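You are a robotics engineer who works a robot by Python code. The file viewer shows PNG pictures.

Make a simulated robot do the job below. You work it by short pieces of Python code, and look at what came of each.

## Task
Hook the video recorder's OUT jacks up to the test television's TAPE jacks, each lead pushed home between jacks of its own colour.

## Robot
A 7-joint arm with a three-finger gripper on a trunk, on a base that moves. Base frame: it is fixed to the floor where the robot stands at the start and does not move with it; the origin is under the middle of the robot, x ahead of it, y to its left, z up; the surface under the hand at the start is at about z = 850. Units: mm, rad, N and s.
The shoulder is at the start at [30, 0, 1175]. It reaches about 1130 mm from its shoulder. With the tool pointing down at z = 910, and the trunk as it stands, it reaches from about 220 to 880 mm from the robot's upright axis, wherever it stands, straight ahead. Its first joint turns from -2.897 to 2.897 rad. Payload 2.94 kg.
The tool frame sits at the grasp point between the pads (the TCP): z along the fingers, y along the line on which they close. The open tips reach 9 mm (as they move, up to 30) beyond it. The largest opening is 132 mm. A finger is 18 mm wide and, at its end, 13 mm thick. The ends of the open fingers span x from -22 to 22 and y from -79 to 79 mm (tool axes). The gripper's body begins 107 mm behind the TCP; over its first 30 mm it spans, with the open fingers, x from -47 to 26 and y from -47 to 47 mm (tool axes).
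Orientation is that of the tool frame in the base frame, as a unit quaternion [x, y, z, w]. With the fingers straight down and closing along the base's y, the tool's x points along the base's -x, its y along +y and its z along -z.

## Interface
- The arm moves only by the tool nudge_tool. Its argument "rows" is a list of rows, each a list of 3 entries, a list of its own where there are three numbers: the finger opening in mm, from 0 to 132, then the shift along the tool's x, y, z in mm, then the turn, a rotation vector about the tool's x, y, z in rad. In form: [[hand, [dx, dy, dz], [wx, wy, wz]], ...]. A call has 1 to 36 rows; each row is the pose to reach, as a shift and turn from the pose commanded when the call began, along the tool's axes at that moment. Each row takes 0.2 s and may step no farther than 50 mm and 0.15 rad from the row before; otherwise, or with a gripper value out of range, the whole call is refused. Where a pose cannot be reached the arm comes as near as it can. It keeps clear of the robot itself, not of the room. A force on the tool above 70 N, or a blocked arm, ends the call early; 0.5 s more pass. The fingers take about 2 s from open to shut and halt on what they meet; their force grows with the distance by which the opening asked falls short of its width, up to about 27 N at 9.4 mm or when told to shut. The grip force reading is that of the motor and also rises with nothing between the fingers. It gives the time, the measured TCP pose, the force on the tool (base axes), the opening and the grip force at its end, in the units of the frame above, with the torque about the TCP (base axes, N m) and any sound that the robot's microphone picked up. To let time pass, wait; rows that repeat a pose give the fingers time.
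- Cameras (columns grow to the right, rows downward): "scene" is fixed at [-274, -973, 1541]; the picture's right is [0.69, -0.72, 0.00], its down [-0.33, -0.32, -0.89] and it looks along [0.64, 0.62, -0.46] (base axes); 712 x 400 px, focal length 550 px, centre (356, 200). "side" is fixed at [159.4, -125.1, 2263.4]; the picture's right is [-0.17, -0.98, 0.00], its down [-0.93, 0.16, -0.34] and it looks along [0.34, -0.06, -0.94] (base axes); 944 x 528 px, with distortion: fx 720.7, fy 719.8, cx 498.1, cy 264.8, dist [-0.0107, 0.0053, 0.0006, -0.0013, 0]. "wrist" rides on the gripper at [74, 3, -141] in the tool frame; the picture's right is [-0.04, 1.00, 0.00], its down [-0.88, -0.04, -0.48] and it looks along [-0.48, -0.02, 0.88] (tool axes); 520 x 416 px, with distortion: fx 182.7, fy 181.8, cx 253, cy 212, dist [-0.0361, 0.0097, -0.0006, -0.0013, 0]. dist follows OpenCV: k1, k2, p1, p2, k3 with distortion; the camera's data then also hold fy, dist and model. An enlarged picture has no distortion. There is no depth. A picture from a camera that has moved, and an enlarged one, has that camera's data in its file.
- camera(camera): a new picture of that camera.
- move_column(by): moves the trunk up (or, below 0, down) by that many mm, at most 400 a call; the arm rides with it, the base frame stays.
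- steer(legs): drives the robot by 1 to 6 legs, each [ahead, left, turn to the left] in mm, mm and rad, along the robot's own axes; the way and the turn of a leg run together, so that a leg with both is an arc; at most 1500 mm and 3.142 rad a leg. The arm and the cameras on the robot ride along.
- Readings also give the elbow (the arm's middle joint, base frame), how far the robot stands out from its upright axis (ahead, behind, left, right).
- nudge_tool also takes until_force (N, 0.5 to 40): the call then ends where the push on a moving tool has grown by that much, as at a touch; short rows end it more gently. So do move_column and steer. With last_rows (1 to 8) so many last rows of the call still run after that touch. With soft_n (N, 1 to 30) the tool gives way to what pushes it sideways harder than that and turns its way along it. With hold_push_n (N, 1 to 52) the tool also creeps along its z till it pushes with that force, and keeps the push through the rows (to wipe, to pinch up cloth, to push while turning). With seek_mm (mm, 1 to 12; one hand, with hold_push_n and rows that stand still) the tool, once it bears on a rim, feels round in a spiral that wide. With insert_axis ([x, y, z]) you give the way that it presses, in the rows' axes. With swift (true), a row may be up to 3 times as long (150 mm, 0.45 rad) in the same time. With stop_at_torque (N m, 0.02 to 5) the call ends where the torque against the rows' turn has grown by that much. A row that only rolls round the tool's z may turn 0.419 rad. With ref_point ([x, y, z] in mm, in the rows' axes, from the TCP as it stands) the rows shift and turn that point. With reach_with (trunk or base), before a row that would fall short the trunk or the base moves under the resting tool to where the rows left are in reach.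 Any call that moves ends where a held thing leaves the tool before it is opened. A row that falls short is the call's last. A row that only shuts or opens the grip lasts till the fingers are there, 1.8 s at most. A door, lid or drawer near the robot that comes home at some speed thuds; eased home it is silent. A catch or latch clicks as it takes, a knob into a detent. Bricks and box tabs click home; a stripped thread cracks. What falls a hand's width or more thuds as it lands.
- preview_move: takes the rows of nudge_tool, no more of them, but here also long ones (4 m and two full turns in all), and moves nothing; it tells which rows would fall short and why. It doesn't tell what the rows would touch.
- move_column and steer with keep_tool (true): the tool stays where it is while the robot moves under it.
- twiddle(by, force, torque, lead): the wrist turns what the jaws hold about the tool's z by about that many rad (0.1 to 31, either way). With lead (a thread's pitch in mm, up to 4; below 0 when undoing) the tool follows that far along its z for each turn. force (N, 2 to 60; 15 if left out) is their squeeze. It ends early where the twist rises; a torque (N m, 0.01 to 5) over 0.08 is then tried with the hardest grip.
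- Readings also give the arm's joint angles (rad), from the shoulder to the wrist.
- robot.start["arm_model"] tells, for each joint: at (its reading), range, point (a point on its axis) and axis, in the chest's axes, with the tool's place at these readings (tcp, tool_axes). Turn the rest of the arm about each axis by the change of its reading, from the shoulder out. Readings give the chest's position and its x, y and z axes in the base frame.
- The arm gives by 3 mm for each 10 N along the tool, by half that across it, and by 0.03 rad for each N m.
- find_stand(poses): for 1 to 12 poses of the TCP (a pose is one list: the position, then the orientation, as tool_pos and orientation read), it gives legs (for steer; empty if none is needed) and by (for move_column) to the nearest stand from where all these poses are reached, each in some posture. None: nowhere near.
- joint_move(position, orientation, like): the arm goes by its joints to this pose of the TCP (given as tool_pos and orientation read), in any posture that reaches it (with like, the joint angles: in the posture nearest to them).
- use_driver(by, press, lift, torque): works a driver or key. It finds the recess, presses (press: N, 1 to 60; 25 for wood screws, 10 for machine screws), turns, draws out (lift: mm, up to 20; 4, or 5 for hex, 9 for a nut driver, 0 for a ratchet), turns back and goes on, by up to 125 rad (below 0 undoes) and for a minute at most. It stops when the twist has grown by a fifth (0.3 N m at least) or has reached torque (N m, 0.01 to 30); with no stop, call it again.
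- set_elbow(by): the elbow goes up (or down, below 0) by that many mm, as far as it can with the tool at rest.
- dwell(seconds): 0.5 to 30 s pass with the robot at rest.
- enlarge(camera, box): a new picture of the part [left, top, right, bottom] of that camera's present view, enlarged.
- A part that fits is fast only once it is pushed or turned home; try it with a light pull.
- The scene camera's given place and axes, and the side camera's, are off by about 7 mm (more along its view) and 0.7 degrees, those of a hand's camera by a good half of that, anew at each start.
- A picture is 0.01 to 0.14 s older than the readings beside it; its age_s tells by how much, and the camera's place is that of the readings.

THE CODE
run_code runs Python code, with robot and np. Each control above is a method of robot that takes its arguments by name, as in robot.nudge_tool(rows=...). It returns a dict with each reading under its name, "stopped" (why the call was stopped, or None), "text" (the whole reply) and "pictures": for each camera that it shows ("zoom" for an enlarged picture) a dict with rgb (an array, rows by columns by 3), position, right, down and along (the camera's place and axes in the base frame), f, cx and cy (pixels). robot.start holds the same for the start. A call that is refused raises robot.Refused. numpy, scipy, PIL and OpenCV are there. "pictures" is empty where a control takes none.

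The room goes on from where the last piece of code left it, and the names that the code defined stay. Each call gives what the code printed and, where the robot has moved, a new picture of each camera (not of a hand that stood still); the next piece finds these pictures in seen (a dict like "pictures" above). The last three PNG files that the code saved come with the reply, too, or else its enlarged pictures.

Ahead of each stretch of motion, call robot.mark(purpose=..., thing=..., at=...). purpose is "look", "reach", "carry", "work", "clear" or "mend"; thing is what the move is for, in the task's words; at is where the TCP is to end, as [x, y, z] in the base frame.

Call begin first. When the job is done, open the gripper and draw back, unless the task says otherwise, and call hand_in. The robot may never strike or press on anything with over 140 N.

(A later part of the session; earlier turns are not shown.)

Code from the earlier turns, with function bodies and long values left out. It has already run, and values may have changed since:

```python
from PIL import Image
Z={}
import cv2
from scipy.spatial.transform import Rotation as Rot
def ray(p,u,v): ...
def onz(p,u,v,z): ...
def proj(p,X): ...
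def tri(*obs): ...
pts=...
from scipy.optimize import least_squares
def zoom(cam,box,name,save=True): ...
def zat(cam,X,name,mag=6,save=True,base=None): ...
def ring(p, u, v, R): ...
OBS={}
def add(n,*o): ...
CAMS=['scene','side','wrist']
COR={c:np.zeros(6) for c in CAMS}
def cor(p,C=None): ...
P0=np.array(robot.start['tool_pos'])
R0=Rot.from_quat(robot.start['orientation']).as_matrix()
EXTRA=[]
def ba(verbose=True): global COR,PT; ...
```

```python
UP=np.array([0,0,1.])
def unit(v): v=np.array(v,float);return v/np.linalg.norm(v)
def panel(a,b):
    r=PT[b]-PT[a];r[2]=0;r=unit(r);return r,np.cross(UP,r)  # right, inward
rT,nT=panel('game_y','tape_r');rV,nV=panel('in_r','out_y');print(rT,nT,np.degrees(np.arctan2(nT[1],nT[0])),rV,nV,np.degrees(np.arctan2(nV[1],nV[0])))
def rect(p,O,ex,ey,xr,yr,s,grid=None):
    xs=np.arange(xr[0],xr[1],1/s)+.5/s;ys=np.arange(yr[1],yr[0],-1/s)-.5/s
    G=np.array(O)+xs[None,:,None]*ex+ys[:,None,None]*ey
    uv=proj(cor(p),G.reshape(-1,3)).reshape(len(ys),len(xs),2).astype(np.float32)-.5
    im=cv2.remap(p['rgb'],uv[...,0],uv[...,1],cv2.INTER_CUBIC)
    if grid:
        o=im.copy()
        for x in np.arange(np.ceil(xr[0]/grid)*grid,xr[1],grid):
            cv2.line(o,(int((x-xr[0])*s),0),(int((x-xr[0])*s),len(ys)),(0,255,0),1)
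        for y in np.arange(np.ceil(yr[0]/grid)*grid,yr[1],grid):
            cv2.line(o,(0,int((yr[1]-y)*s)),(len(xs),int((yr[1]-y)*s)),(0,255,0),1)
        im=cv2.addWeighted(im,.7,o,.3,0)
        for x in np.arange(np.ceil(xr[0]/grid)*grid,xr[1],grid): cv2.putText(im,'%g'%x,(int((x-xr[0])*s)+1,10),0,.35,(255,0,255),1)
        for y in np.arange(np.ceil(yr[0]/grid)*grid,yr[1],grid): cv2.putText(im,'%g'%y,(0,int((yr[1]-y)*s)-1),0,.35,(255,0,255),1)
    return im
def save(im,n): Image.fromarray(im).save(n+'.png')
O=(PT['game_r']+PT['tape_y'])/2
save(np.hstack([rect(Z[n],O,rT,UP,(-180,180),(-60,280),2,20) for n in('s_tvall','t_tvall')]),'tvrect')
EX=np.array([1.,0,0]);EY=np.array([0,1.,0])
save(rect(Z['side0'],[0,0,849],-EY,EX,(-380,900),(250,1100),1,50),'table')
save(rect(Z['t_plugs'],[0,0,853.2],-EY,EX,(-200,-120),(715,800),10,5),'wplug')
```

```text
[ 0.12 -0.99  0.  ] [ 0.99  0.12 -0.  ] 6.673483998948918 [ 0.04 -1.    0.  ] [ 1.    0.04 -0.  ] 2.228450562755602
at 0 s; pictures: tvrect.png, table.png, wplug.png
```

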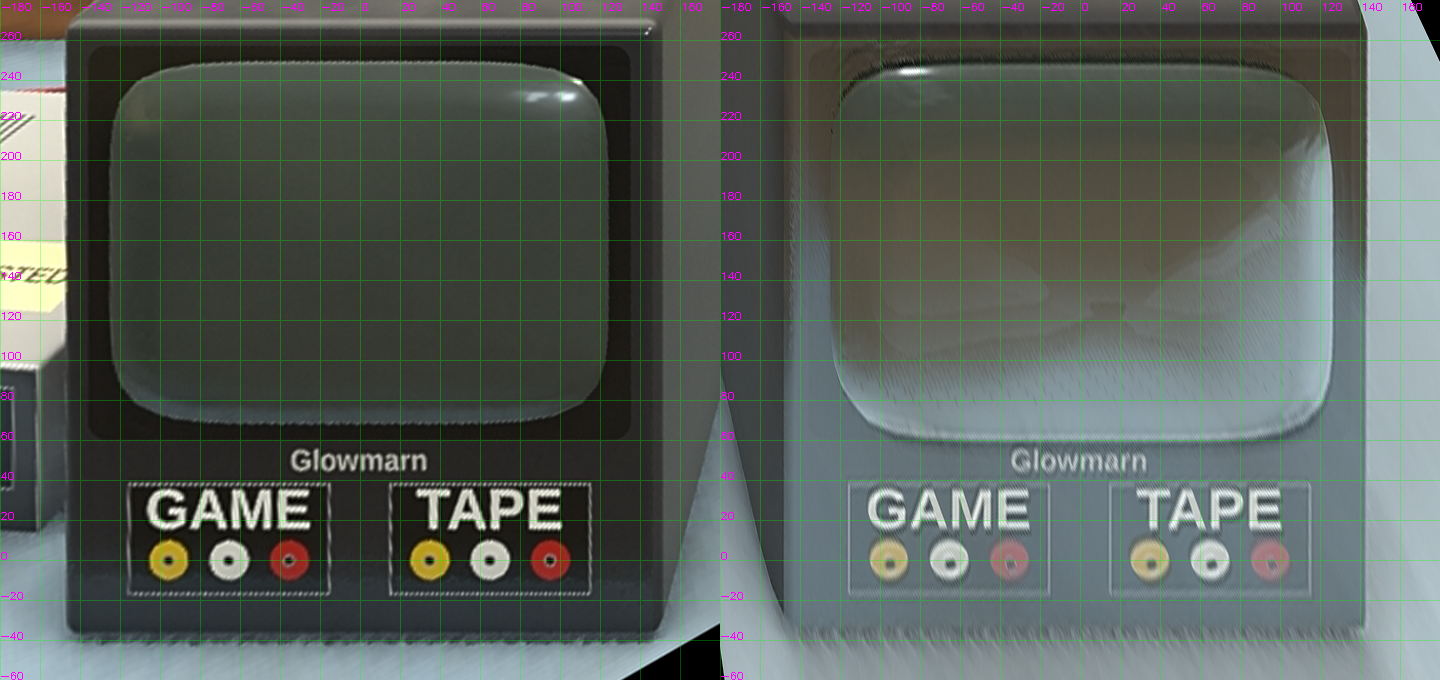

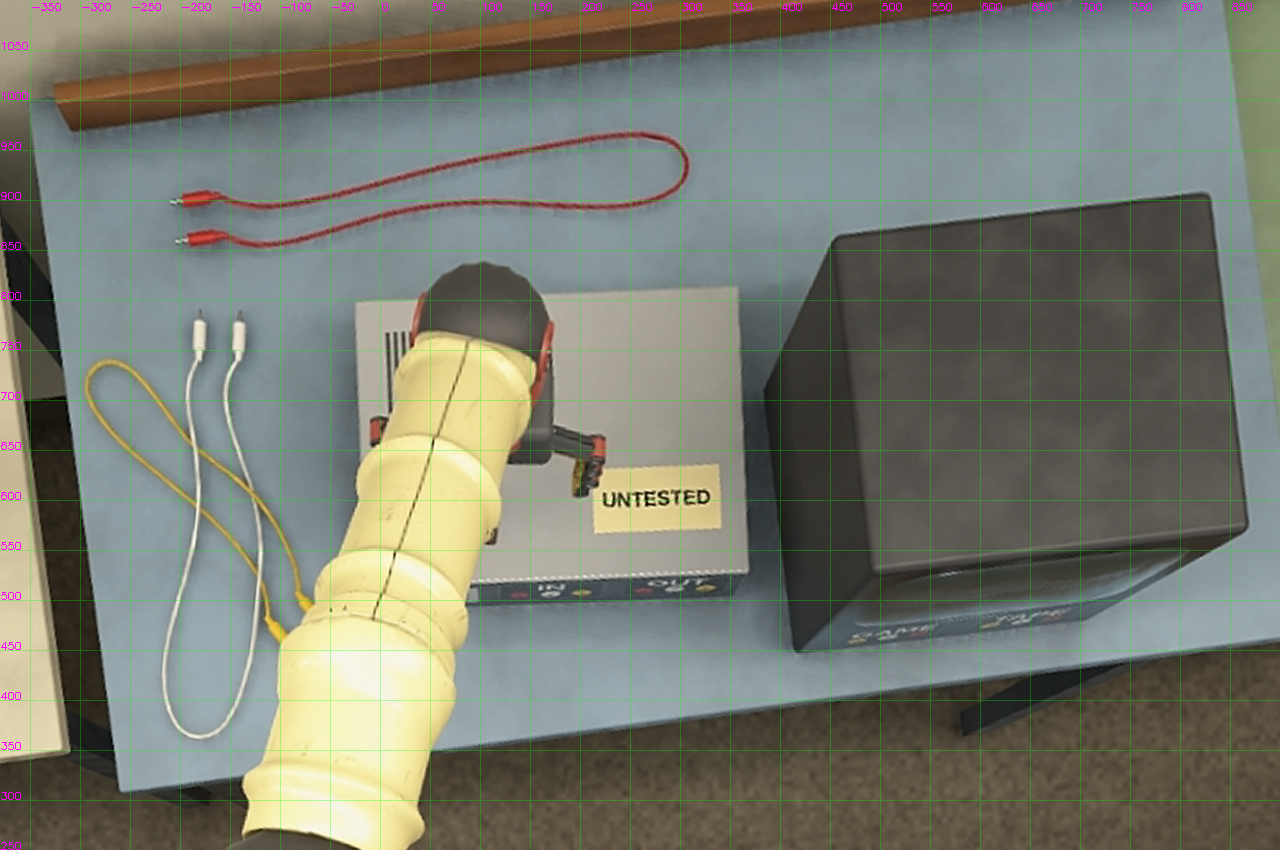

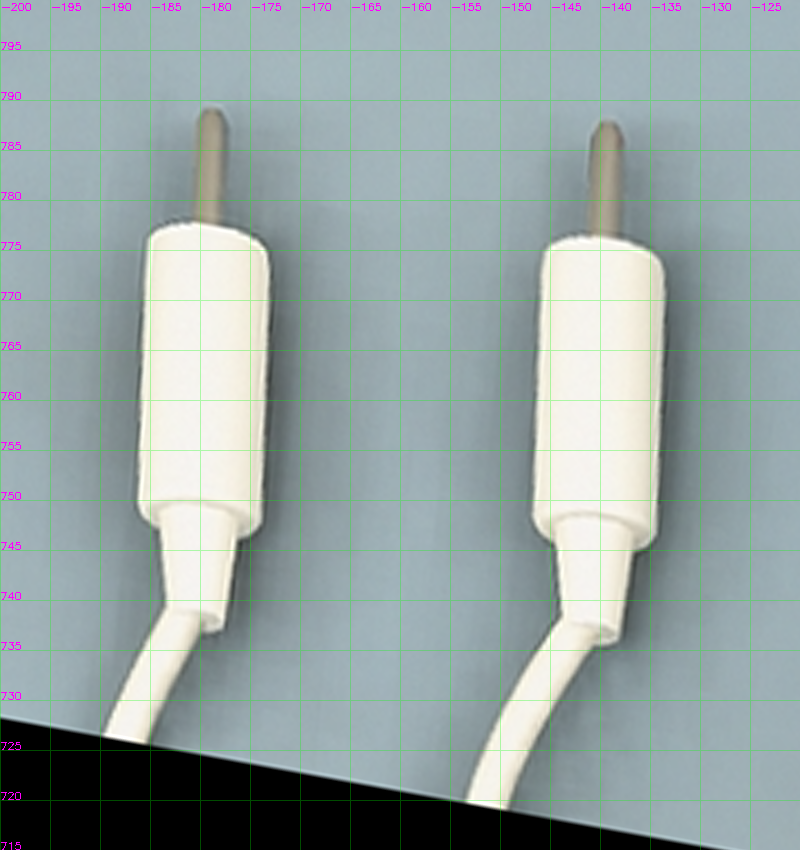

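```python
from scipy.interpolate import CubicSpline, PchipInterpolator
ST=dict(robot.start);LOG=[]
def upd(r,show=True):
    global ST
    ST={**ST,**{k:v for k,v in r.items() if k!='pictures'}};LOG.append(ST)
    if show: print(' | '.join(l for l in r['text'].split('\n') if not l.startswith(('chest','stands','elbow','robot x'))))
    return r
def pose(): return np.array(ST['tool_pos'],float),Rot.from_quat(ST['orientation']).as_matrix()
def Rtool(yaw,tilt):
    a=np.array([np.cos(np.radians(yaw)),np.sin(np.radians(yaw)),0]);t=np.radians(tilt)
    z=np.sin(t)*a-np.cos(t)*UP;x=-(np.cos(t)*a+np.sin(t)*UP)
    return np.array([x,np.cross(z,x),z]).T
def yawtilt(R):
    e=-R[:,0];return np.degrees(np.arctan2(e[1],e[0])),np.degrees(np.arcsin(e[2])),np.degrees(np.arcsin(R[2,1]))
CMD=pose()
def mkrows(L,ref=None):
    p0,r0=ref or CMD
    return [[float(g),(r0.T@(p-p0)).tolist(),Rot.from_matrix(r0.T@R).as_rotvec().tolist()] for p,R,g in L]
def path(wps,yaw,tilt,g,g0=None,vmax=40,wmax=.13,rot=(0,.9),yaw0=None):
    p0,r0=CMD;y0,t0,_=yawtilt(r0)
    if yaw0 is not None: y0+=360*round((yaw0-y0)/360)
    W=np.array([p0]+[np.array(w,float) for w in wps])
    d=np.r_[0,np.cumsum(np.linalg.norm(np.diff(W,axis=0),axis=1))]
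    D=PchipInterpolator(d,W)(np.linspace(0,d[-1],600))
    s=np.r_[0,np.cumsum(np.linalg.norm(np.diff(D,axis=0),axis=1))];s/=s[-1]
    g0=g if g0 is None else g0
    for n in range(2,200):
        k=np.arange(n)+.5;v=np.minimum(1,np.minimum(k,n-k)/3);u=np.cumsum(v)/v.sum()
        L=[]
        for x in u:
            w=np.clip((x-rot[0])/(rot[1]-rot[0]),0,1)
            L.append((np.array([np.interp(x,s,D[:,i]) for i in range(3)]),Rtool(y0+(yaw-y0)*w,t0+(tilt-t0)*w),g))
        Q=[(p0,r0,0)]+L
        if max(np.linalg.norm(a[0]-b[0]) for a,b in zip(Q,Q[1:]))<=vmax and max(Rot.from_matrix(a[1].T@b[1]).magnitude() for a,b in zip(Q,Q[1:]))<=wmax: break
    return L
def run(L,show=True,**kw):
    global CMD
    for i in range(0,len(L),36):
        part=L[i:i+36]
        r=upd(robot.nudge_tool(rows=mkrows(part),**kw),show)
        if r['stopped']:
            print('STOPPED',r['stopped']);CMD=pose();return r
        CMD=(part[-1][0],part[-1][1])
    p,R=pose();print('err',p-CMD[0],np.degrees(Rot.from_matrix(R@CMD[1].T).as_rotvec()))
    return r
def prev(L):
    k=max(1,int(np.ceil(len(L)/35)));print(len(L),robot.preview_move(rows=mkrows(L[::-1][::k][::-1]))['text'])
TZ=847.2
def grasp_tcp(F,yaw,tilt,Ta,h,ext=29.):
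    R=Rtool(yaw,tilt);a=np.array([np.cos(np.radians(yaw)),np.sin(np.radians(yaw)),0])
    T=np.array([F[0],F[1],TZ+h+22*np.sin(np.radians(tilt))])-Ta*a
    return T-ext*R[:,2]
G=grasp_tcp([775.2,179.3],-1.9,4,23.5,30)
L=path([G+[-45,-50,70],G],-1.9,4,28)
print(G);prev(L)
```

```text
[749.69 180.15 907.66]
15 every row is in reach
at 0 s; pictures: scene, wrist, side
```

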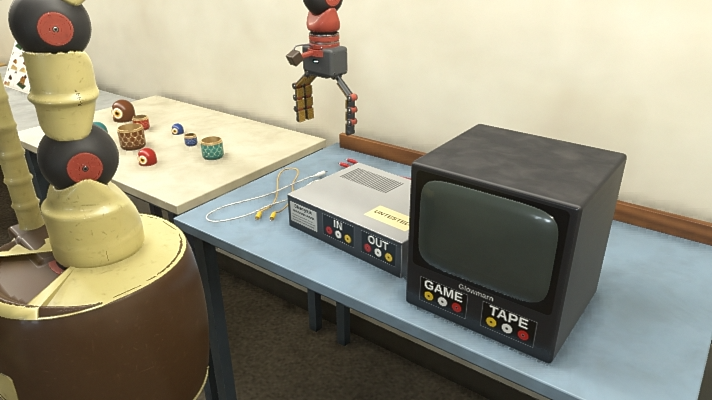

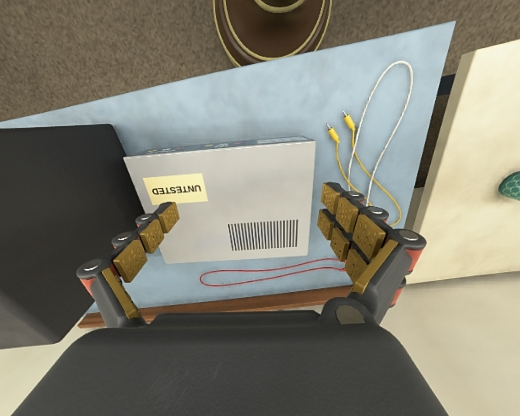

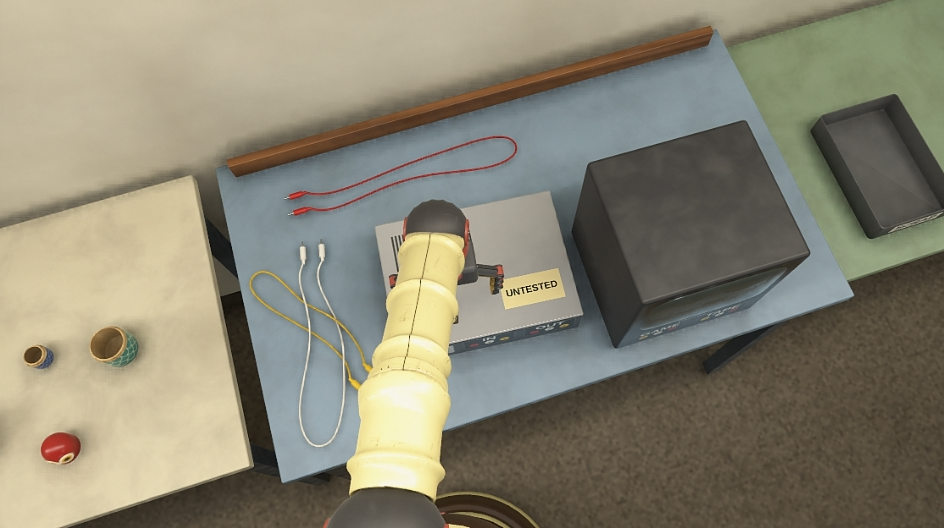

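```python
robot.mark(purpose='reach',thing='white lead, first plug',at=grasp_tcp([775.2,179.3],-1.9,4,23.5,1).tolist())
run(L)
def tp(x): p,R=pose();return p+R@np.array(x,float)
zat('wrist',tp([0,0,42]),'w1a',5);zat('scene',tp([0,0,20]),'s1a',6);zat('side',tp([0,0,20]),'t1a',6)
```

```text
clock: 4.1 | tool_pos: [748.4, 180.4, 911.5] | orientation: [0.014, 0.999, 0.0, 0.036] | ft_force: [0.7, 0.6, 0.3] | moment: [0.01, 0.0, 0.02] | gripper_width: 28.2 | grasp_force: 0.1 | joint angles: [-0.251, 0.731, 0.349, 1.166, -0.024, 0.817, 0.297] | joints allow a turn about the tool's z of: [2.618, -3.316] | trunk travel left (down, up): [-239.0, 301.0]
err [-1.29  0.25  3.84] [ 0.05 -0.13  0.3 ]
at 4 s; pictures: scene, wrist, side, w1a.png, s1a.png, t1a.png
```

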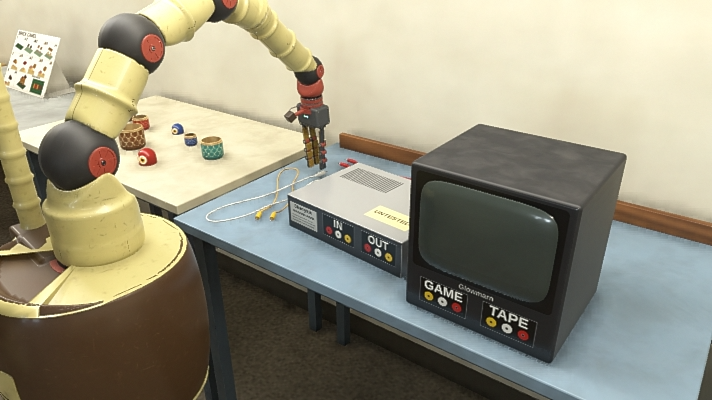

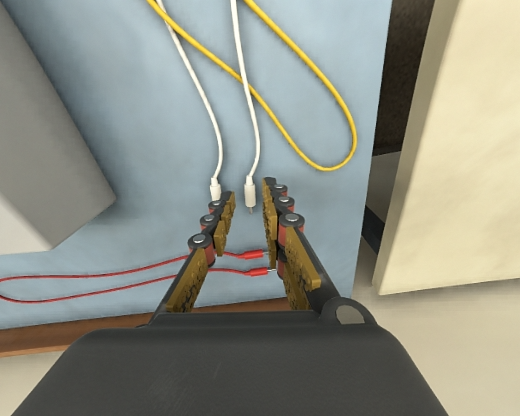

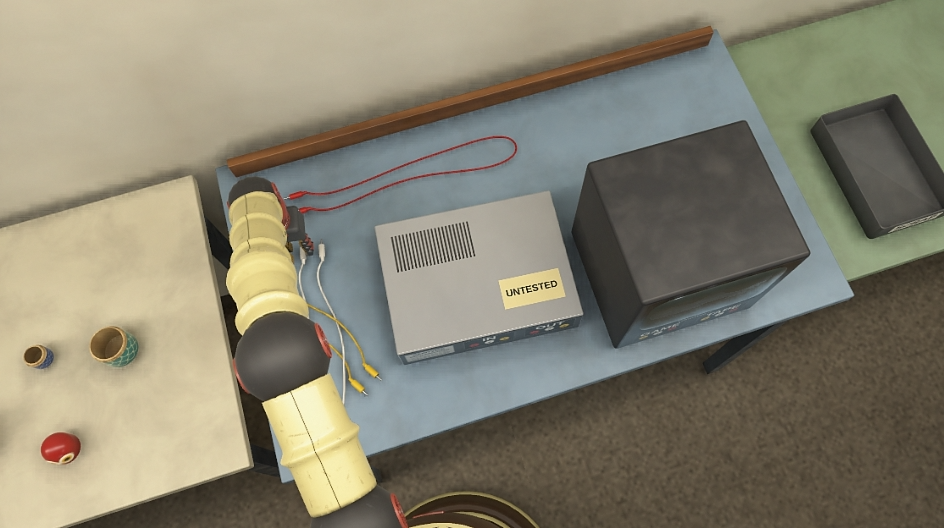

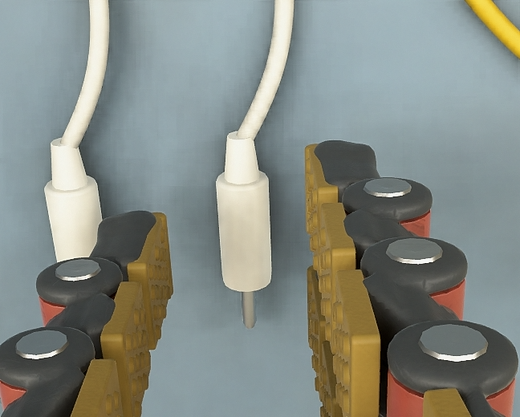

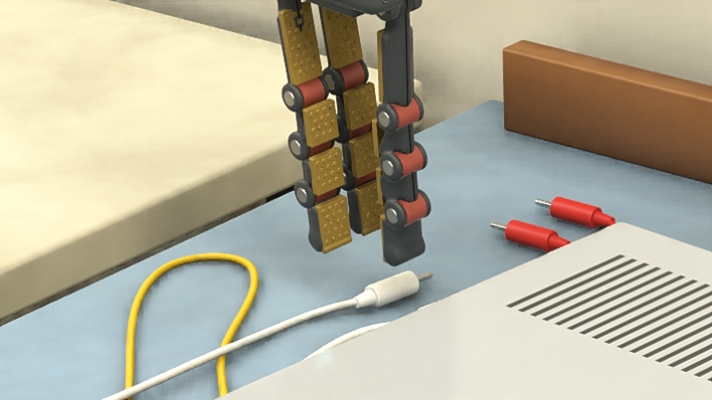

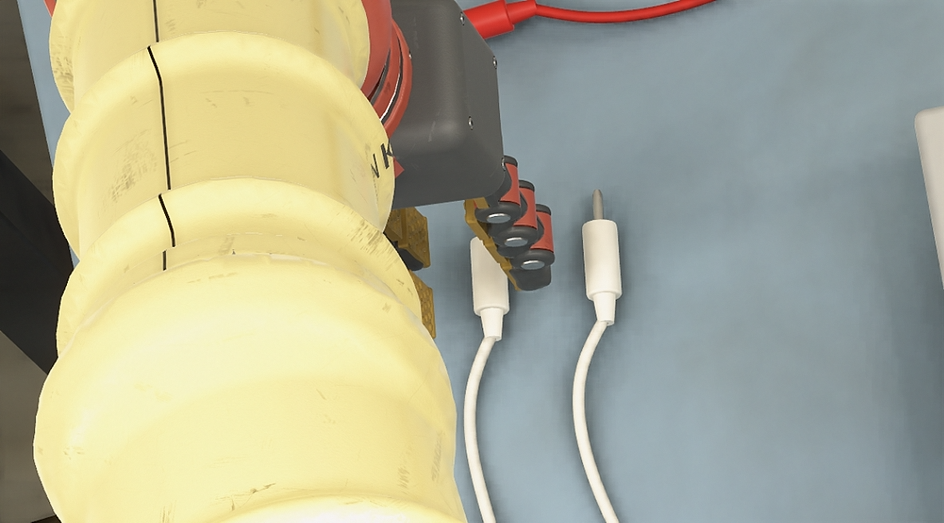

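```python
P1,R1=pose()
add('wh1tip',('w1a',249.5,328,1.5),('s1a',431.5,275,1.5))
add('wh1tail',('w1a',240,137,2),('t1a',493,338,1.5),('s1a',357,302,2))
add('wh2tail',('w1a',65,144,2),('t1a',605.5,322.5,1.5))
add('capT1',('w1a',77,270.5,1.5),('s1a',393,214,1.5),('t1a',533,265,1.5))
add('capF1',('w1a',387.5,186.5,1.5),('s1a',302.5,195.5,1.5))
add('cap3T1',('s1a',385.5,118,1.5),('t1a',498,217.5,1.5))
add('tipF1b',('w1a',306,146,2),('s1a',325,251,1.5))
add('tipT1b',('w1a',165,214,2),('t1a',517,290,2))
def e1(C,P):
    a=R1.T@(P['capT1']-P1);b=R1.T@(P['capF1']-P1);a0=R0.T@(P['capT']-P0);b0=R0.T@(P['capF']-P0)
    return [(a[0]-a0[0])/.3,(b[0]-b0[0])/.3,(a[1]+b[1])/.5,(a[2]-b[2])/.5]
EXTRA.append(e1)
ba()
for n in ['capT','capF','tipF1','tipF2','tipT1']: print(n,R0.T@(PT[n]-P0))
for n in ['capT1','capF1','cap3T1','tipF1b','tipT1b','wh1tip','wh1tail']: print(n,R1.T@(PT[n]-P1))
```

```text
cost 33.44191461796595 103
scene [ 2.24  8.24 10.88 13.44 -6.82  3.21] [1.52 1.68 3.82 1.18 1.07 1.77]
side [ 3.91  2.41  7.25  1.28 -1.52  5.42] [2.19 2.49 2.88 1.98 1.78 1.4 ]
wrist [ 3.22 -1.71 -2.11  4.02 -4.75 -1.63] [0.53 0.66 1.01 1.77 1.86 1.71]
out_r [ 499.55 -258.45  890.57] [0.95 0.85 1.09] [0.0, 0.0]
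out_w [ 500.72 -288.35  890.56] [0.97 0.91 1.09] [0.0, 0.0]
out_y [ 501.88 -318.24  890.56] [1.   0.98 1.09] [0.0, 0.0]
in_r [ 494.88 -138.75  890.58] [0.86 0.64 1.08] [0.1, 0.0]
in_w [ 496.04 -168.54  890.56] [0.88 0.69 1.08] [0.0, 0.0]
in_y [ 497.21 -198.44  890.55] [0.9  0.74 1.08] [0.1, 0.1]
tape_y [ 465.97 -594.02  890.24] [1.33 1.69 1.19] [0.0, 0.0]
tape_w [ 469.44 -623.76  890.25] [1.36 1.78 1.19] [0.0, 0.0]
tape_r [ 472.93 -653.46  890.23] [1.4  1.86 1.2 ] [0.1, 0.0]
game_y [ 450.88 -465.04  890.26] [1.18 1.33 1.18] [0.0, 0.0]
game_w [ 454.38 -494.87  890.25] [1.21 1.41 1.18] [0.1, 0.0]
game_r [ 457.86 -524.68  890.26] [1.25 1.49 1.18] [0.1, 0.1]
lab_fl [ 540.46 -207.63  940.62] [0.84 0.71 1.03] [0.1, 0.5, 0.6]
lab_fr [ 545.08 -326.34  940.61] [0.94 1.   1.03] [0.6, 0.6, 0.5]
lab_bl [ 600.   -205.22  940.62] [0.89 0.75 1.03] [0.2, 0.2]
lab_br [ 604.53 -324.07  940.64] [0.96 1.02 1.03] [0.2, 0.3]
v_fl [651.84 -16.02 940.65] [0.8  0.55 1.03] [0.5, 0.2, 0.2]
v_bl [727.28 -13.32 940.66] [0.87 0.6  1.03] [0.8, 0.4, 0.2]
v_fr [ 657.91 -170.17  940.62] [0.94 0.72 1.03] [0.5, 0.5]
v_br [ 733.37 -167.17  940.64] [1.07 0.79 1.04] [0.1, 0.1]
red1tip [893.33 209.11 855.75] [1.34 1.01 1.4 ] [1.8, 0.8]
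red2tip [854.38 203.65 855.71] [1.28 0.98 1.39] [0.8, 0.3]
wh1tip [787.29 177.7  855.78] [0.96 0.53 1.24] [0.2, 0.8, 0.9, 1.4]
y1tip [442.29  81.07 855.6 ] [1.15 1.24 1.38] [1.1, 0.5]
y2tip [466.58  50.99 855.65] [1.18 1.2  1.38] [0.8, 0.4]
y1tail [481.64 112.26 855.94] [1.   0.92 1.38] [1.8, 1.4, 0.5]
y2tail [506.03  81.88 855.9 ] [1.01 0.88 1.37] [1.2, 0.2, 0.4]
capT [ 512.36 -191.26 1161.29] [0.7  0.55 0.86] [1.1, 1.3, 1.7]
capF [ 499.26  -33.51 1161.46] [0.73 0.57 0.89] [0.4, 2.1]
tipF1 [ 500.26  -46.02 1133.63] [0.67 0.61 0.78] [0.2, 0.9]
tipF2 [ 518.44  -46.02 1133.35] [0.69 0.62 0.77] [0.4, 1.2]
tipT1 [ 513.59 -178.84 1133.1 ] [0.69 0.61 0.86] [1.3, 1.3]
wh1tail [736.89 179.61 856.08] [0.93 0.55 1.54] [0.8, 0.8, 0.5]
wh2tail [735.64 140.6  856.1 ] [1.01 0.59 1.93] [0.6, 0.5]
capT1 [737.79 152.46 910.99] [0.75 0.48 1.02] [0.8, 2.0, 1.1]
capF1 [726.31 205.76 910.  ] [0.77 0.49 1.07] [1.7, 2.0]
cap3T1 [734.87 151.15 961.82] [1.05 0.77 1.36] [0.8, 0.5]
tipF1b [729.73 193.33 881.92] [0.9  0.55 1.38] [0.4, 0.6]
tipT1b [742.11 164.43 882.07] [1.32 0.56 2.51] [0.1, 0.1]
capT [ 10.12 -78.36 -19.15]
capF [ 23.22  79.39 -19.27]
tipF1 [22.11 66.88  8.56]
tipF2 [ 3.93 66.88  8.76]
tipT1 [  8.77 -65.94   9.04]
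capT1 [  9.84 -28.22  -0.23]
capF1 [22.84 24.73 -0.12]
cap3T1 [  9.05 -29.56 -51.13]
tipF1b [21.11 12.37 28.15]
tipT1b [  7.94 -16.17  28.92]
wh1tip [-34.84  -1.67  58.37]
wh1tail [15.44 -1.16 54.45]
at 4 s; pictures: none, as the robot has not moved
```

```python
def line(d,n,g,R=None,ease=True):
    p0,r0=CMD;R=r0 if R is None else R
    w=Rot.from_matrix(r0.T@R).as_rotvec()
    u=np.arange(1,n+1)/n
    if ease: u=np.sin(u*np.pi/2)
    return [(p0+np.array(d,float)*x,r0@Rot.from_rotvec(w*x).as_matrix(),g) for x in u]
CMD=pose()
run(line([-0.6,0.3,-31],7,28),until_force=3)
zat('wrist',tp([0,0,25]),'w1b',5);zat('scene',tp([0,0,20]),'s1b',6)
```

```text
clock: 6.6 | tool_pos: [748.3, 179.4, 881.2] | orientation: [0.014, 0.999, 0.0, 0.036] | ft_force: [0.1, 0.7, 0.6] | moment: [0.0, -0.01, 0.0] | gripper_width: 28.2 | grasp_force: 0.0 | joint angles: [-0.251, 0.766, 0.365, 1.155, -0.024, 0.778, 0.297] | joints allow a turn about the tool's z of: [2.618, -3.316] | trunk travel left (down, up): [-239.0, 301.0] | stopped in row 7: the force on the tool changed by as much as was asked; the commanded pose now lies on the row's line, as far along as the tool got
STOPPED stopped in row 7: the force on the tool changed by as much as was asked; the commanded pose now lies on the row's line, as far along as the tool got
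at 7 s; pictures: scene, wrist, side, w1b.png, s1b.png
```

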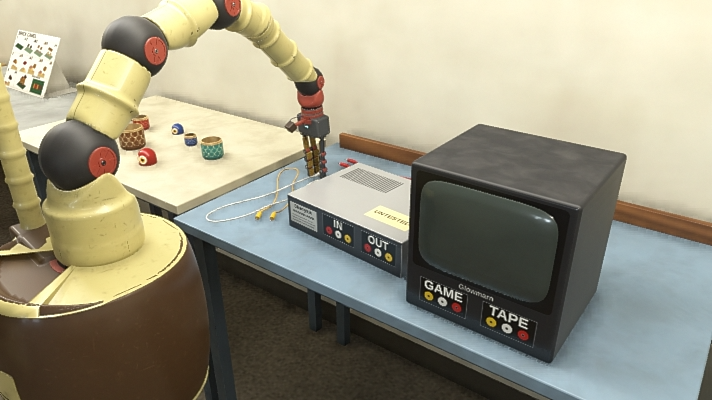

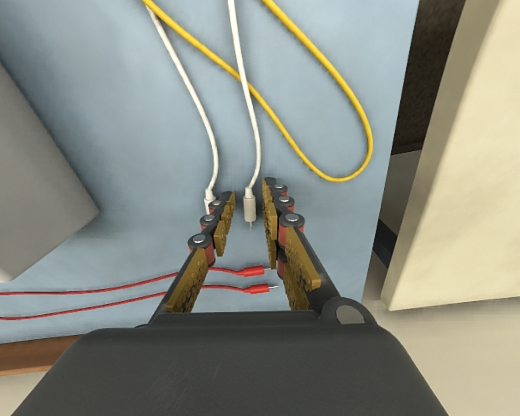

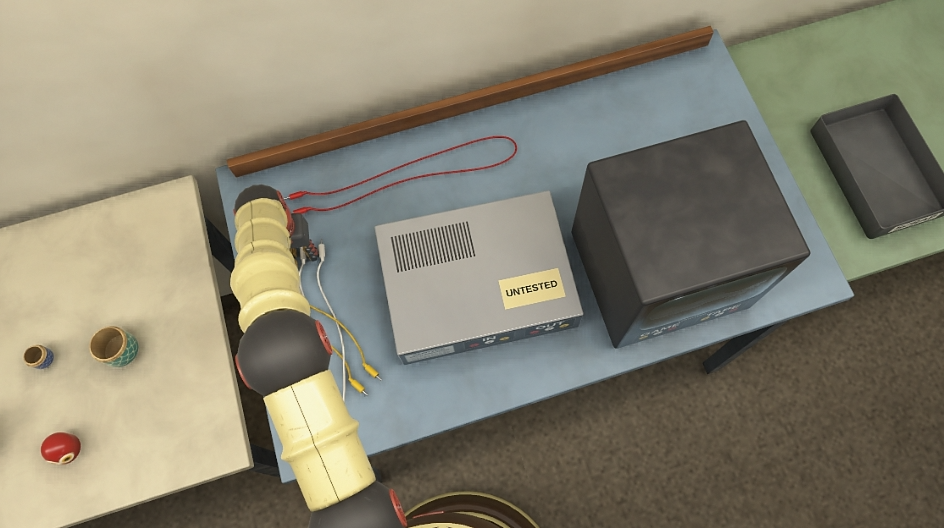

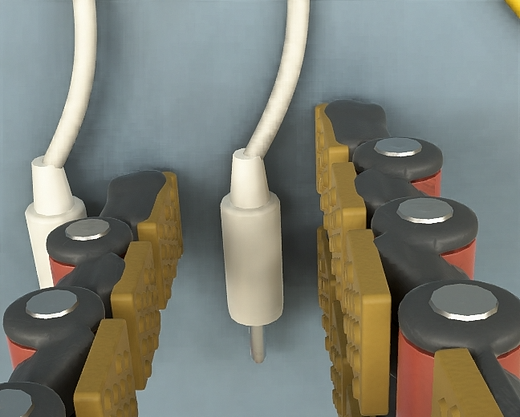

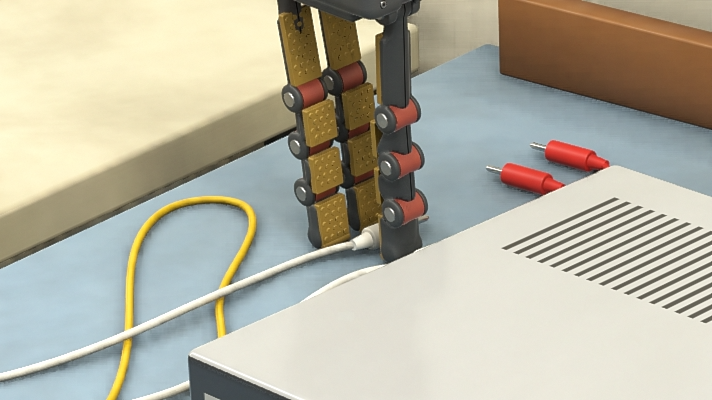

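```python
def intool(X): p,R=pose();return R.T@(np.array(X)-p)
print('tip',intool(tri((cor(Z['w1b']),258.5,362.5),(cor(Z['s1b']),429,217))[0]),intool(onz(cor(Z['w1b']),258.5,362.5,856)),'tail',intool(onz(cor(Z['w1b']),247,154,856)))
run(line([0,0,0],1,0))
zat('wrist',tp([0,0,25]),'w1c',5);zat('scene',tp([0,0,20]),'s1c',6)
```

```text
tip [-37.09  -0.3   28.81] [-36.    -0.11  27.86] tail [14.57  0.38 24.21]
clock: 7.5 | tool_pos: [748.7, 179.6, 881.1] | orientation: [0.015, 0.999, 0.0, 0.036] | ft_force: [-0.6, -0.1, 0.0] | mean force: [0.13, 0.18, 0.03] | moment: [0.01, -0.01, -0.01] | gripper_width: 12.1 | grasp_force: 27.0 | joint angles: [-0.251, 0.77, 0.363, 1.154, -0.026, 0.78, 0.298] | joints allow a turn about the tool's z of: [2.618, -3.316] | trunk travel left (down, up): [-239.0, 301.0]
err [ 0.4  0.2 -0.1] [ 0.   -0.   -0.11]
at 8 s; pictures: scene, wrist, side, w1c.png, s1c.png
```

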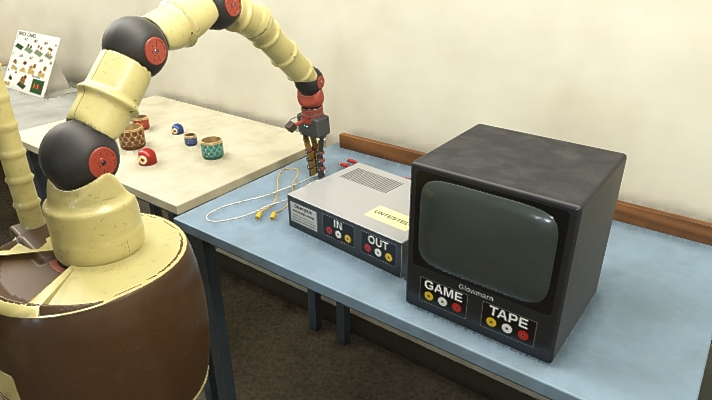

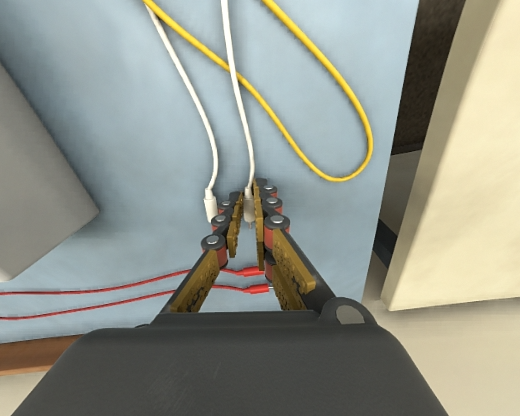

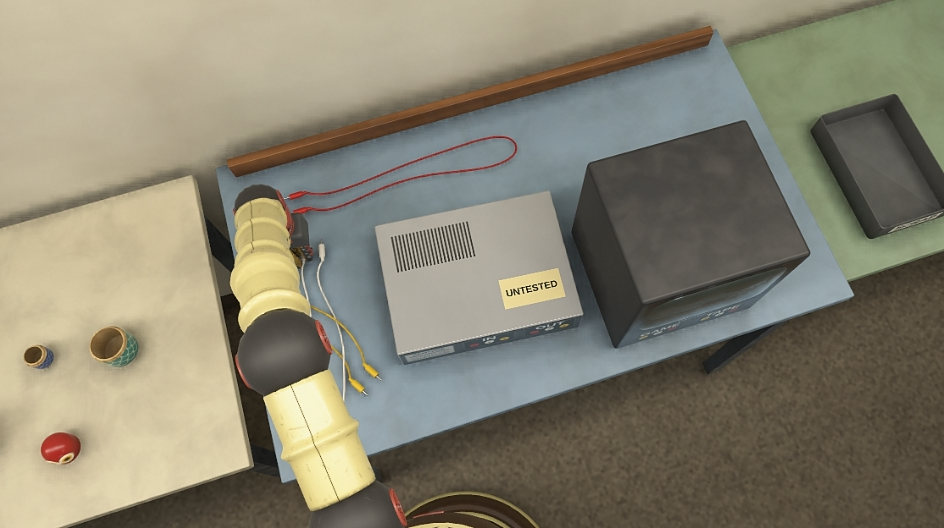

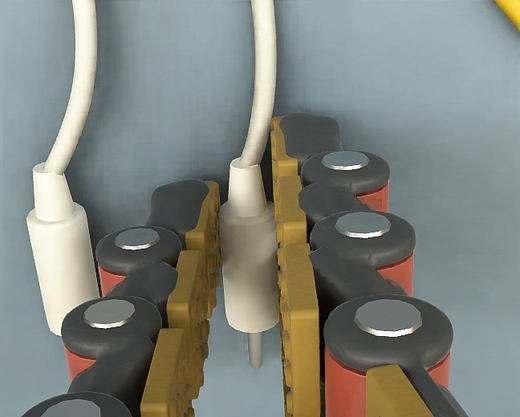

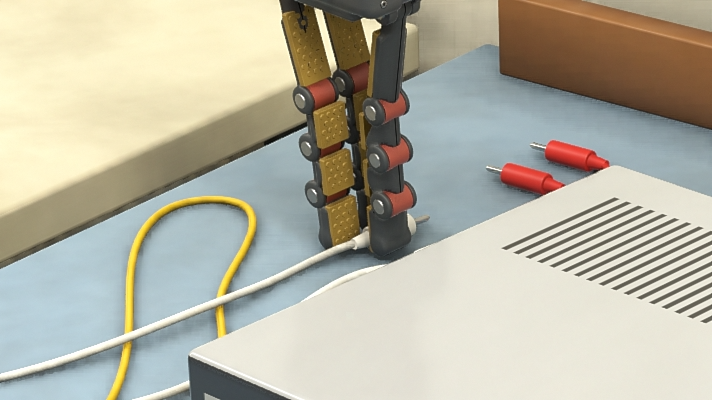

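```python
rT,nT=panel('game_y','tape_r');rV,nV=panel('in_r','out_y')
yV=np.degrees(np.arctan2(nV[1],nV[0]));yT=np.degrees(np.arctan2(nT[1],nT[0]))
TIP=np.array([-36.5,-.5,28.3])
def ins_tcp(j,n,yaw,tilt,gap): return PT[j]-n*gap-Rtool(yaw,tilt)@TIP
G=ins_tcp('out_w',nV,yV,4.1,12);print(G)
robot.mark(purpose='carry',thing='white lead, first plug, to the recorder white OUT jack',at=ins_tcp('out_w',nV,yV,4.1,0).tolist())
CMD=pose()
L=path([[738,180,920],[660,182,960],[500,165,960],[415,40,950]],yV,4.1,0,vmax=35)
prev(L);run(L)
zat('wrist',tp([0,0,25]),'w1d',5)
```

```text
[ 450.31 -289.81  916.18]
16 every row is in reach
clock: 11.2 | tool_pos: [413.0, 41.4, 949.0] | orientation: [-0.019, 0.999, 0.0, 0.032] | ft_force: [0.0, 0.4, -0.4] | moment: [-0.02, -0.02, 0.02] | gripper_width: 12.1 | grasp_force: 26.8 | joint angles: [-0.108, -0.077, 0.635, 2.103, -0.014, 0.41, 0.084] | joints allow a turn about the tool's z of: [2.793, -2.967] | trunk travel left (down, up): [-239.0, 301.0]
err [-2.   1.4 -1. ] [-0.09  0.43 -0.06]
at 11 s; pictures: scene, wrist, side, w1d.png
```

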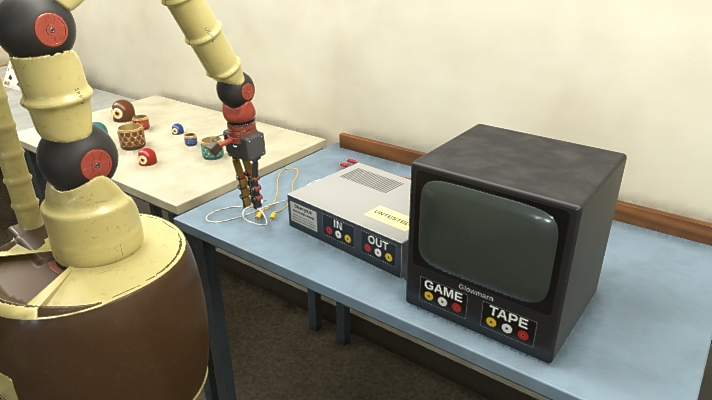

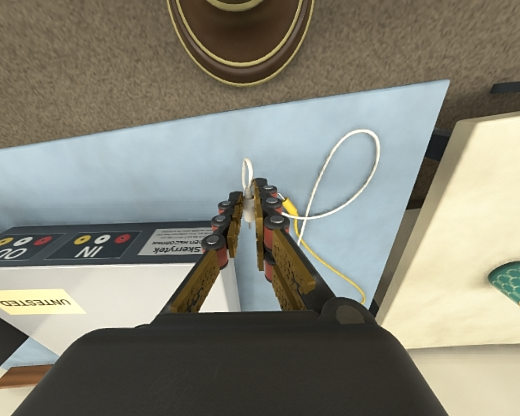

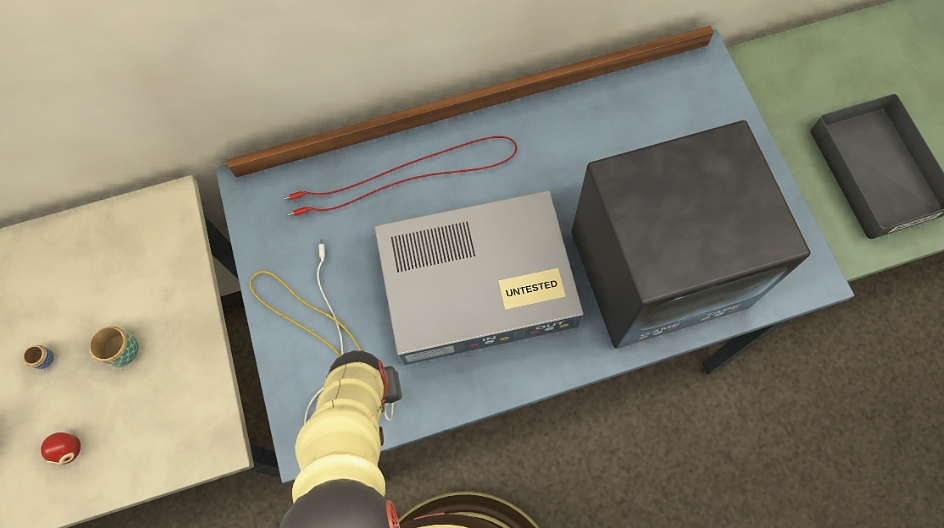

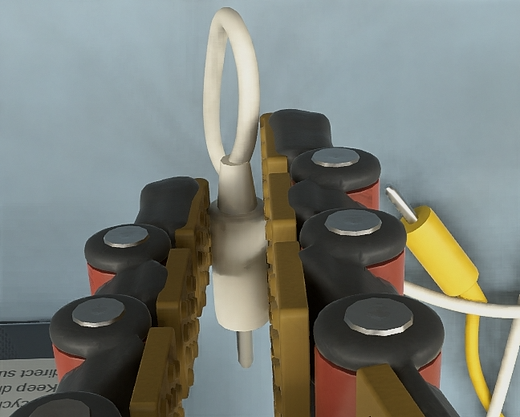

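```python
zat('scene',[440,110,880],'s1d',5);zoom('wrist',[0,195,140,285],'w1e')
```

```text
at 11 s; pictures: s1d.png, w1e.png
```

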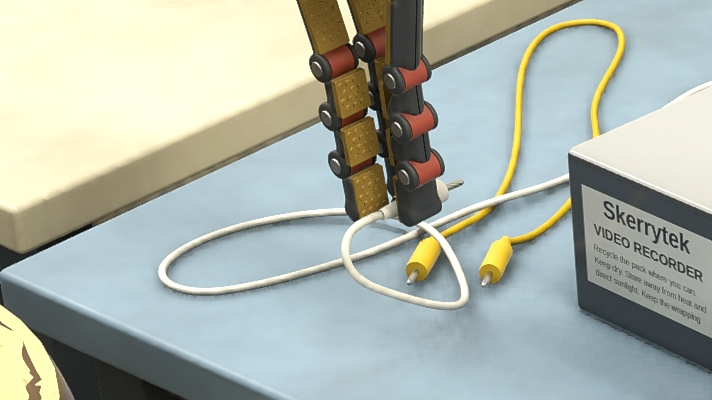

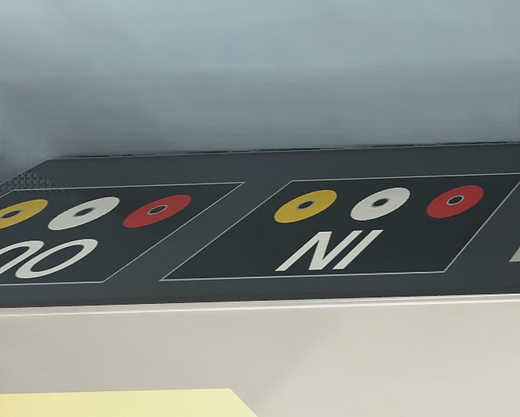

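```python
for n,(u,v) in dict(in_r=(455,201),in_w=(380,203),in_y=(305,206),out_r=(157,211),out_w=(83,213)).items():
    e=ring(Z['w1e'],u,v,42);print(n,np.round(e,1));add(n,('w1e',e[0],e[1],1.5))
L=path([[405,-90,965],[420,-240,940],G],yV,4.1,0,vmax=35)
run(L)
def look(tag,wm=5):
    zat('wrist',tp([-25,0,28]),'w'+tag,wm);zat('scene',tp([-30,0,25]),'s'+tag,8);zat('side',tp([-30,0,25]),'t'+tag,8)
    for c in 'wst': Z[c+tag]['pose']=pose()
look('1f',6)
```

```text
in_r [455.  201.6  24.7  60.4]
in_w [380.2 204.   23.4  63.1]
in_y [305.5 206.4  22.4  66.9]
out_r [157.  211.2  19.8  72.5]
out_w [ 83.6 213.6  19.   76. ]
clock: 14.8 | tool_pos: [447.4, -288.1, 916.1] | orientation: [-0.019, 0.999, -0.002, 0.036] | ft_force: [-0.6, 0.4, 0.3] | moment: [-0.04, 0.03, -0.02] | gripper_width: 12.1 | grasp_force: 27.0 | joint angles: [0.628, 0.201, 0.616, 1.777, 0.091, 0.487, -0.745] | joints allow a turn about the tool's z of: [3.665, -2.269] | trunk travel left (down, up): [-239.0, 301.0]
err [-2.91  1.71 -0.08] [-0.31 -0.03 -0.06]
at 15 s; pictures: scene, wrist, side, w1f.png, s1f.png, t1f.png
```

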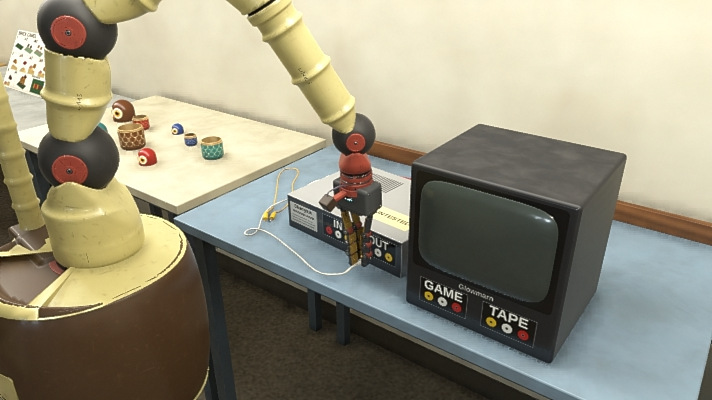

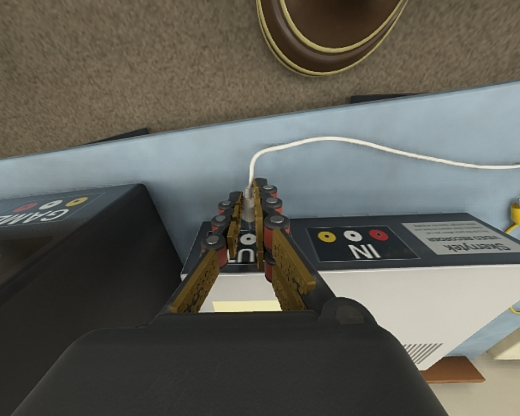

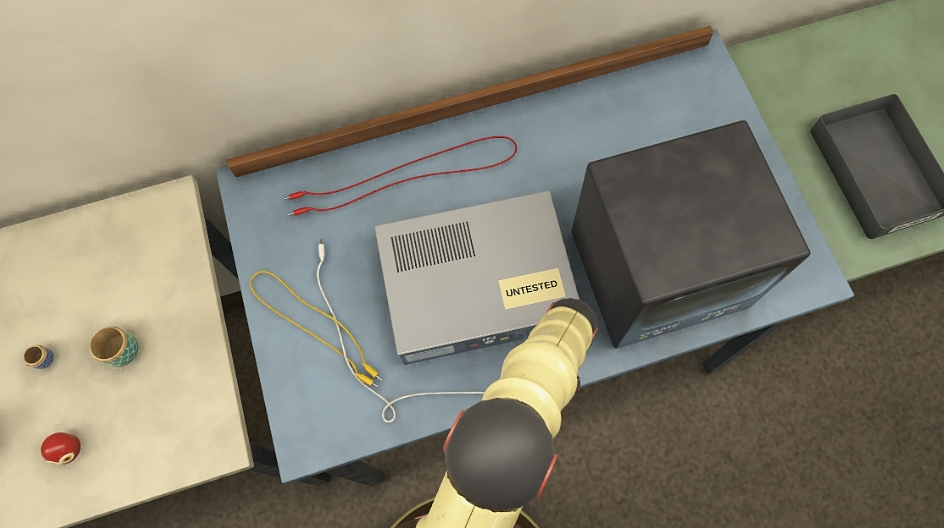

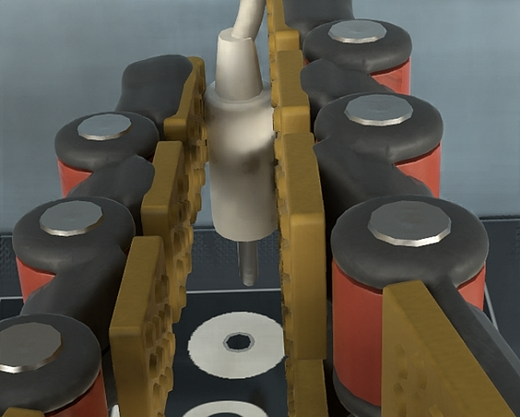

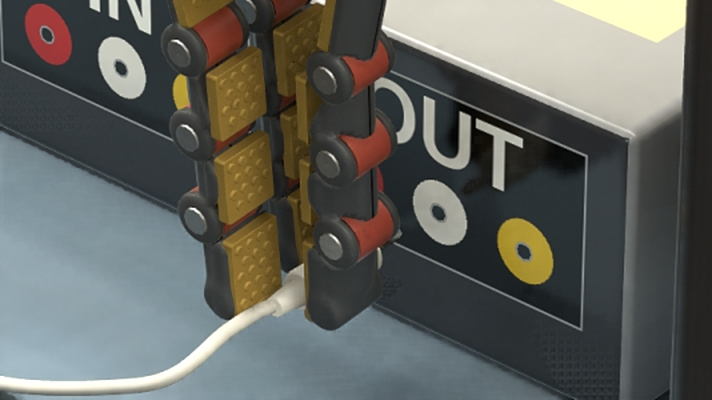

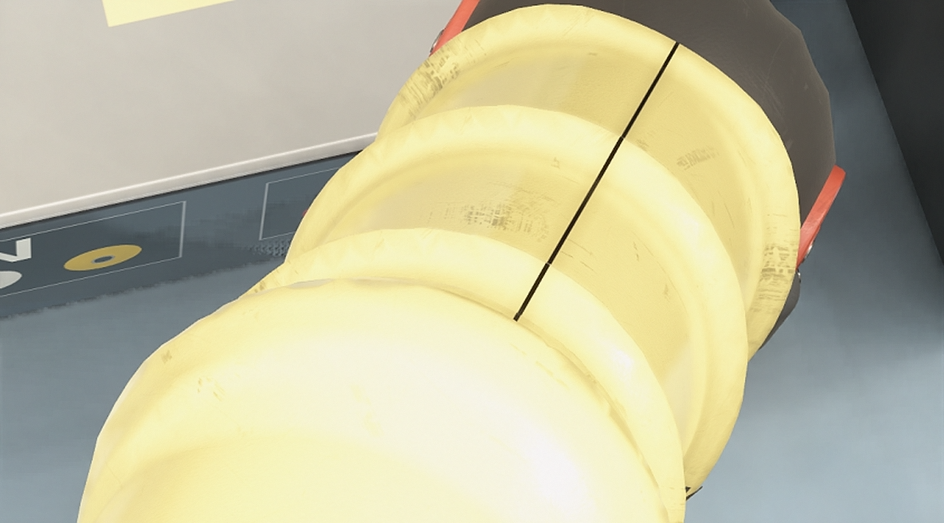

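```python
def crop(n,u,v,r=40,s=8):
    im=Z[n]['rgb'];M=np.array([[s,0,-(u-r)*s+(s-1)/2],[0,s,-(v-r)*s+(s-1)/2]],float)
    o=cv2.warpAffine(im,M,(2*r*s,2*r*s),flags=cv2.INTER_CUBIC)
    for k in range(-r,r):
        if (u+k)%10==0: cv2.line(o,((k+r)*s,0),((k+r)*s,12),(0,255,0),1);cv2.putText(o,str(u+k),((k+r)*s+2,22),0,.4,(0,255,0),1)
        if (v+k)%10==0: cv2.line(o,(0,(k+r)*s),(12,(k+r)*s),(0,255,0),1);cv2.putText(o,str(v+k),(14,(k+r)*s+4),0,.4,(0,255,0),1)
    for a in range(-r,r):
        for b in range(-r,r):
            if (u+a)%10==0 and (v+b)%10==0: cv2.circle(o,((a+r)*s,(b+r)*s),1,(0,255,0),-1)
    return o
save(np.hstack([crop('w1f',245,315,50,6),crop('s1f',420,220,50,6)]),'c')
W,S=cor(Z['w1f']),cor(Z['s1f'])
tip,e=tri((W,249,286.5),(S,400.5,233.5));hole,e2=tri((W,239,342.5),(S,439.5,212.7));tail,e3=tri((W,236,34),(S,274,307))
B=np.array([nV,-rV,UP])
print(tip,e,intool(tip),hole,e2,tail,e3,intool(tail));print('hole-tip (in,left,up)',B@(hole-tip),'axis',B@(tip-tail))
```

```text
[ 487.44 -286.87  890.01] [1.03 1.03] [-38.08  -0.14  28.9 ] [ 500.28 -289.12  891.53] [0.63 0.63] [ 436.18 -288.15  890.55] [0.58 0.58] [13.02  0.51 24.67]
hole-tip (in,left,up) [12.75 -2.75  1.52] axis [51.27 -0.71 -0.54]
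at 15 s; pictures: c.png
```

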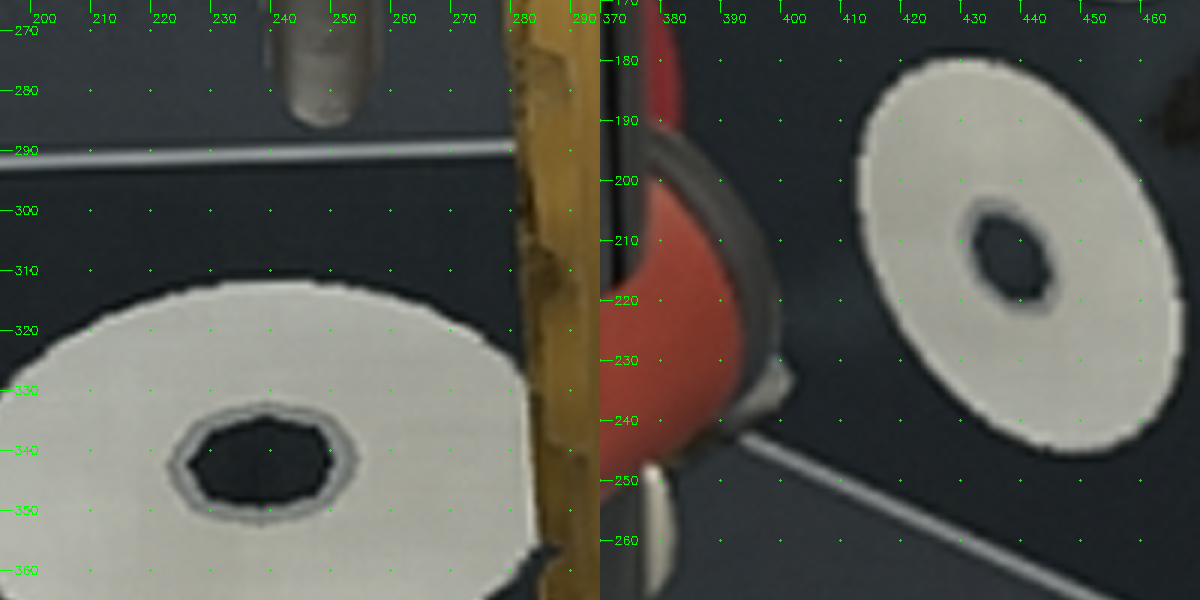

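```python
tip,e=tri((W,248.5,283),(S,399.7,231.5));hole,e2=tri((W,238.5,342.3),(S,438.7,212.7))
d=B@(hole-tip);print(e,e2,intool(tip),d)
print('lat by wrist',B@(onz(W,238.5,342.3,hole[2])-onz(W,248.5,283,tip[2])))
CMD=pose()
run(line(B.T@[d[0]-3,-2.4,d[2]],4,0))
def look(tag,wm=6,side=False):
    zat('wrist',tp([-25,0,28]),'w'+tag,wm);zat('scene',tp([-30,0,25]),'s'+tag,8)
    if side: zat('side',tp([-30,0,25]),'t'+tag,8)
    Z['w'+tag]['pose']=pose()
look('1g')
save(np.hstack([crop('w1g',245,285,50,6),crop('s1g',400,220,50,6)]),'c')
```

```text
[0.63 0.63] [0.7 0.7] [-37.18  -0.29  28.02] [13.36 -2.66  0.94]
lat by wrist [13.5  -2.66  0.94]
clock: 16.0 | tool_pos: [458.4, -289.0, 917.0] | orientation: [-0.019, 0.999, -0.002, 0.036] | ft_force: [0.3, 0.3, -0.4] | moment: [0.0, -0.04, -0.02] | gripper_width: 12.1 | grasp_force: 26.8 | joint angles: [0.618, 0.22, 0.607, 1.752, 0.089, 0.501, -0.733] | joints allow a turn about the tool's z of: [3.665, -2.269] | trunk travel left (down, up): [-239.0, 301.0]
err [ 0.55  1.09 -0.04] [0. 0. 0.]
at 16 s; pictures: scene, wrist, side, w1g.png, s1g.png, c.png
```

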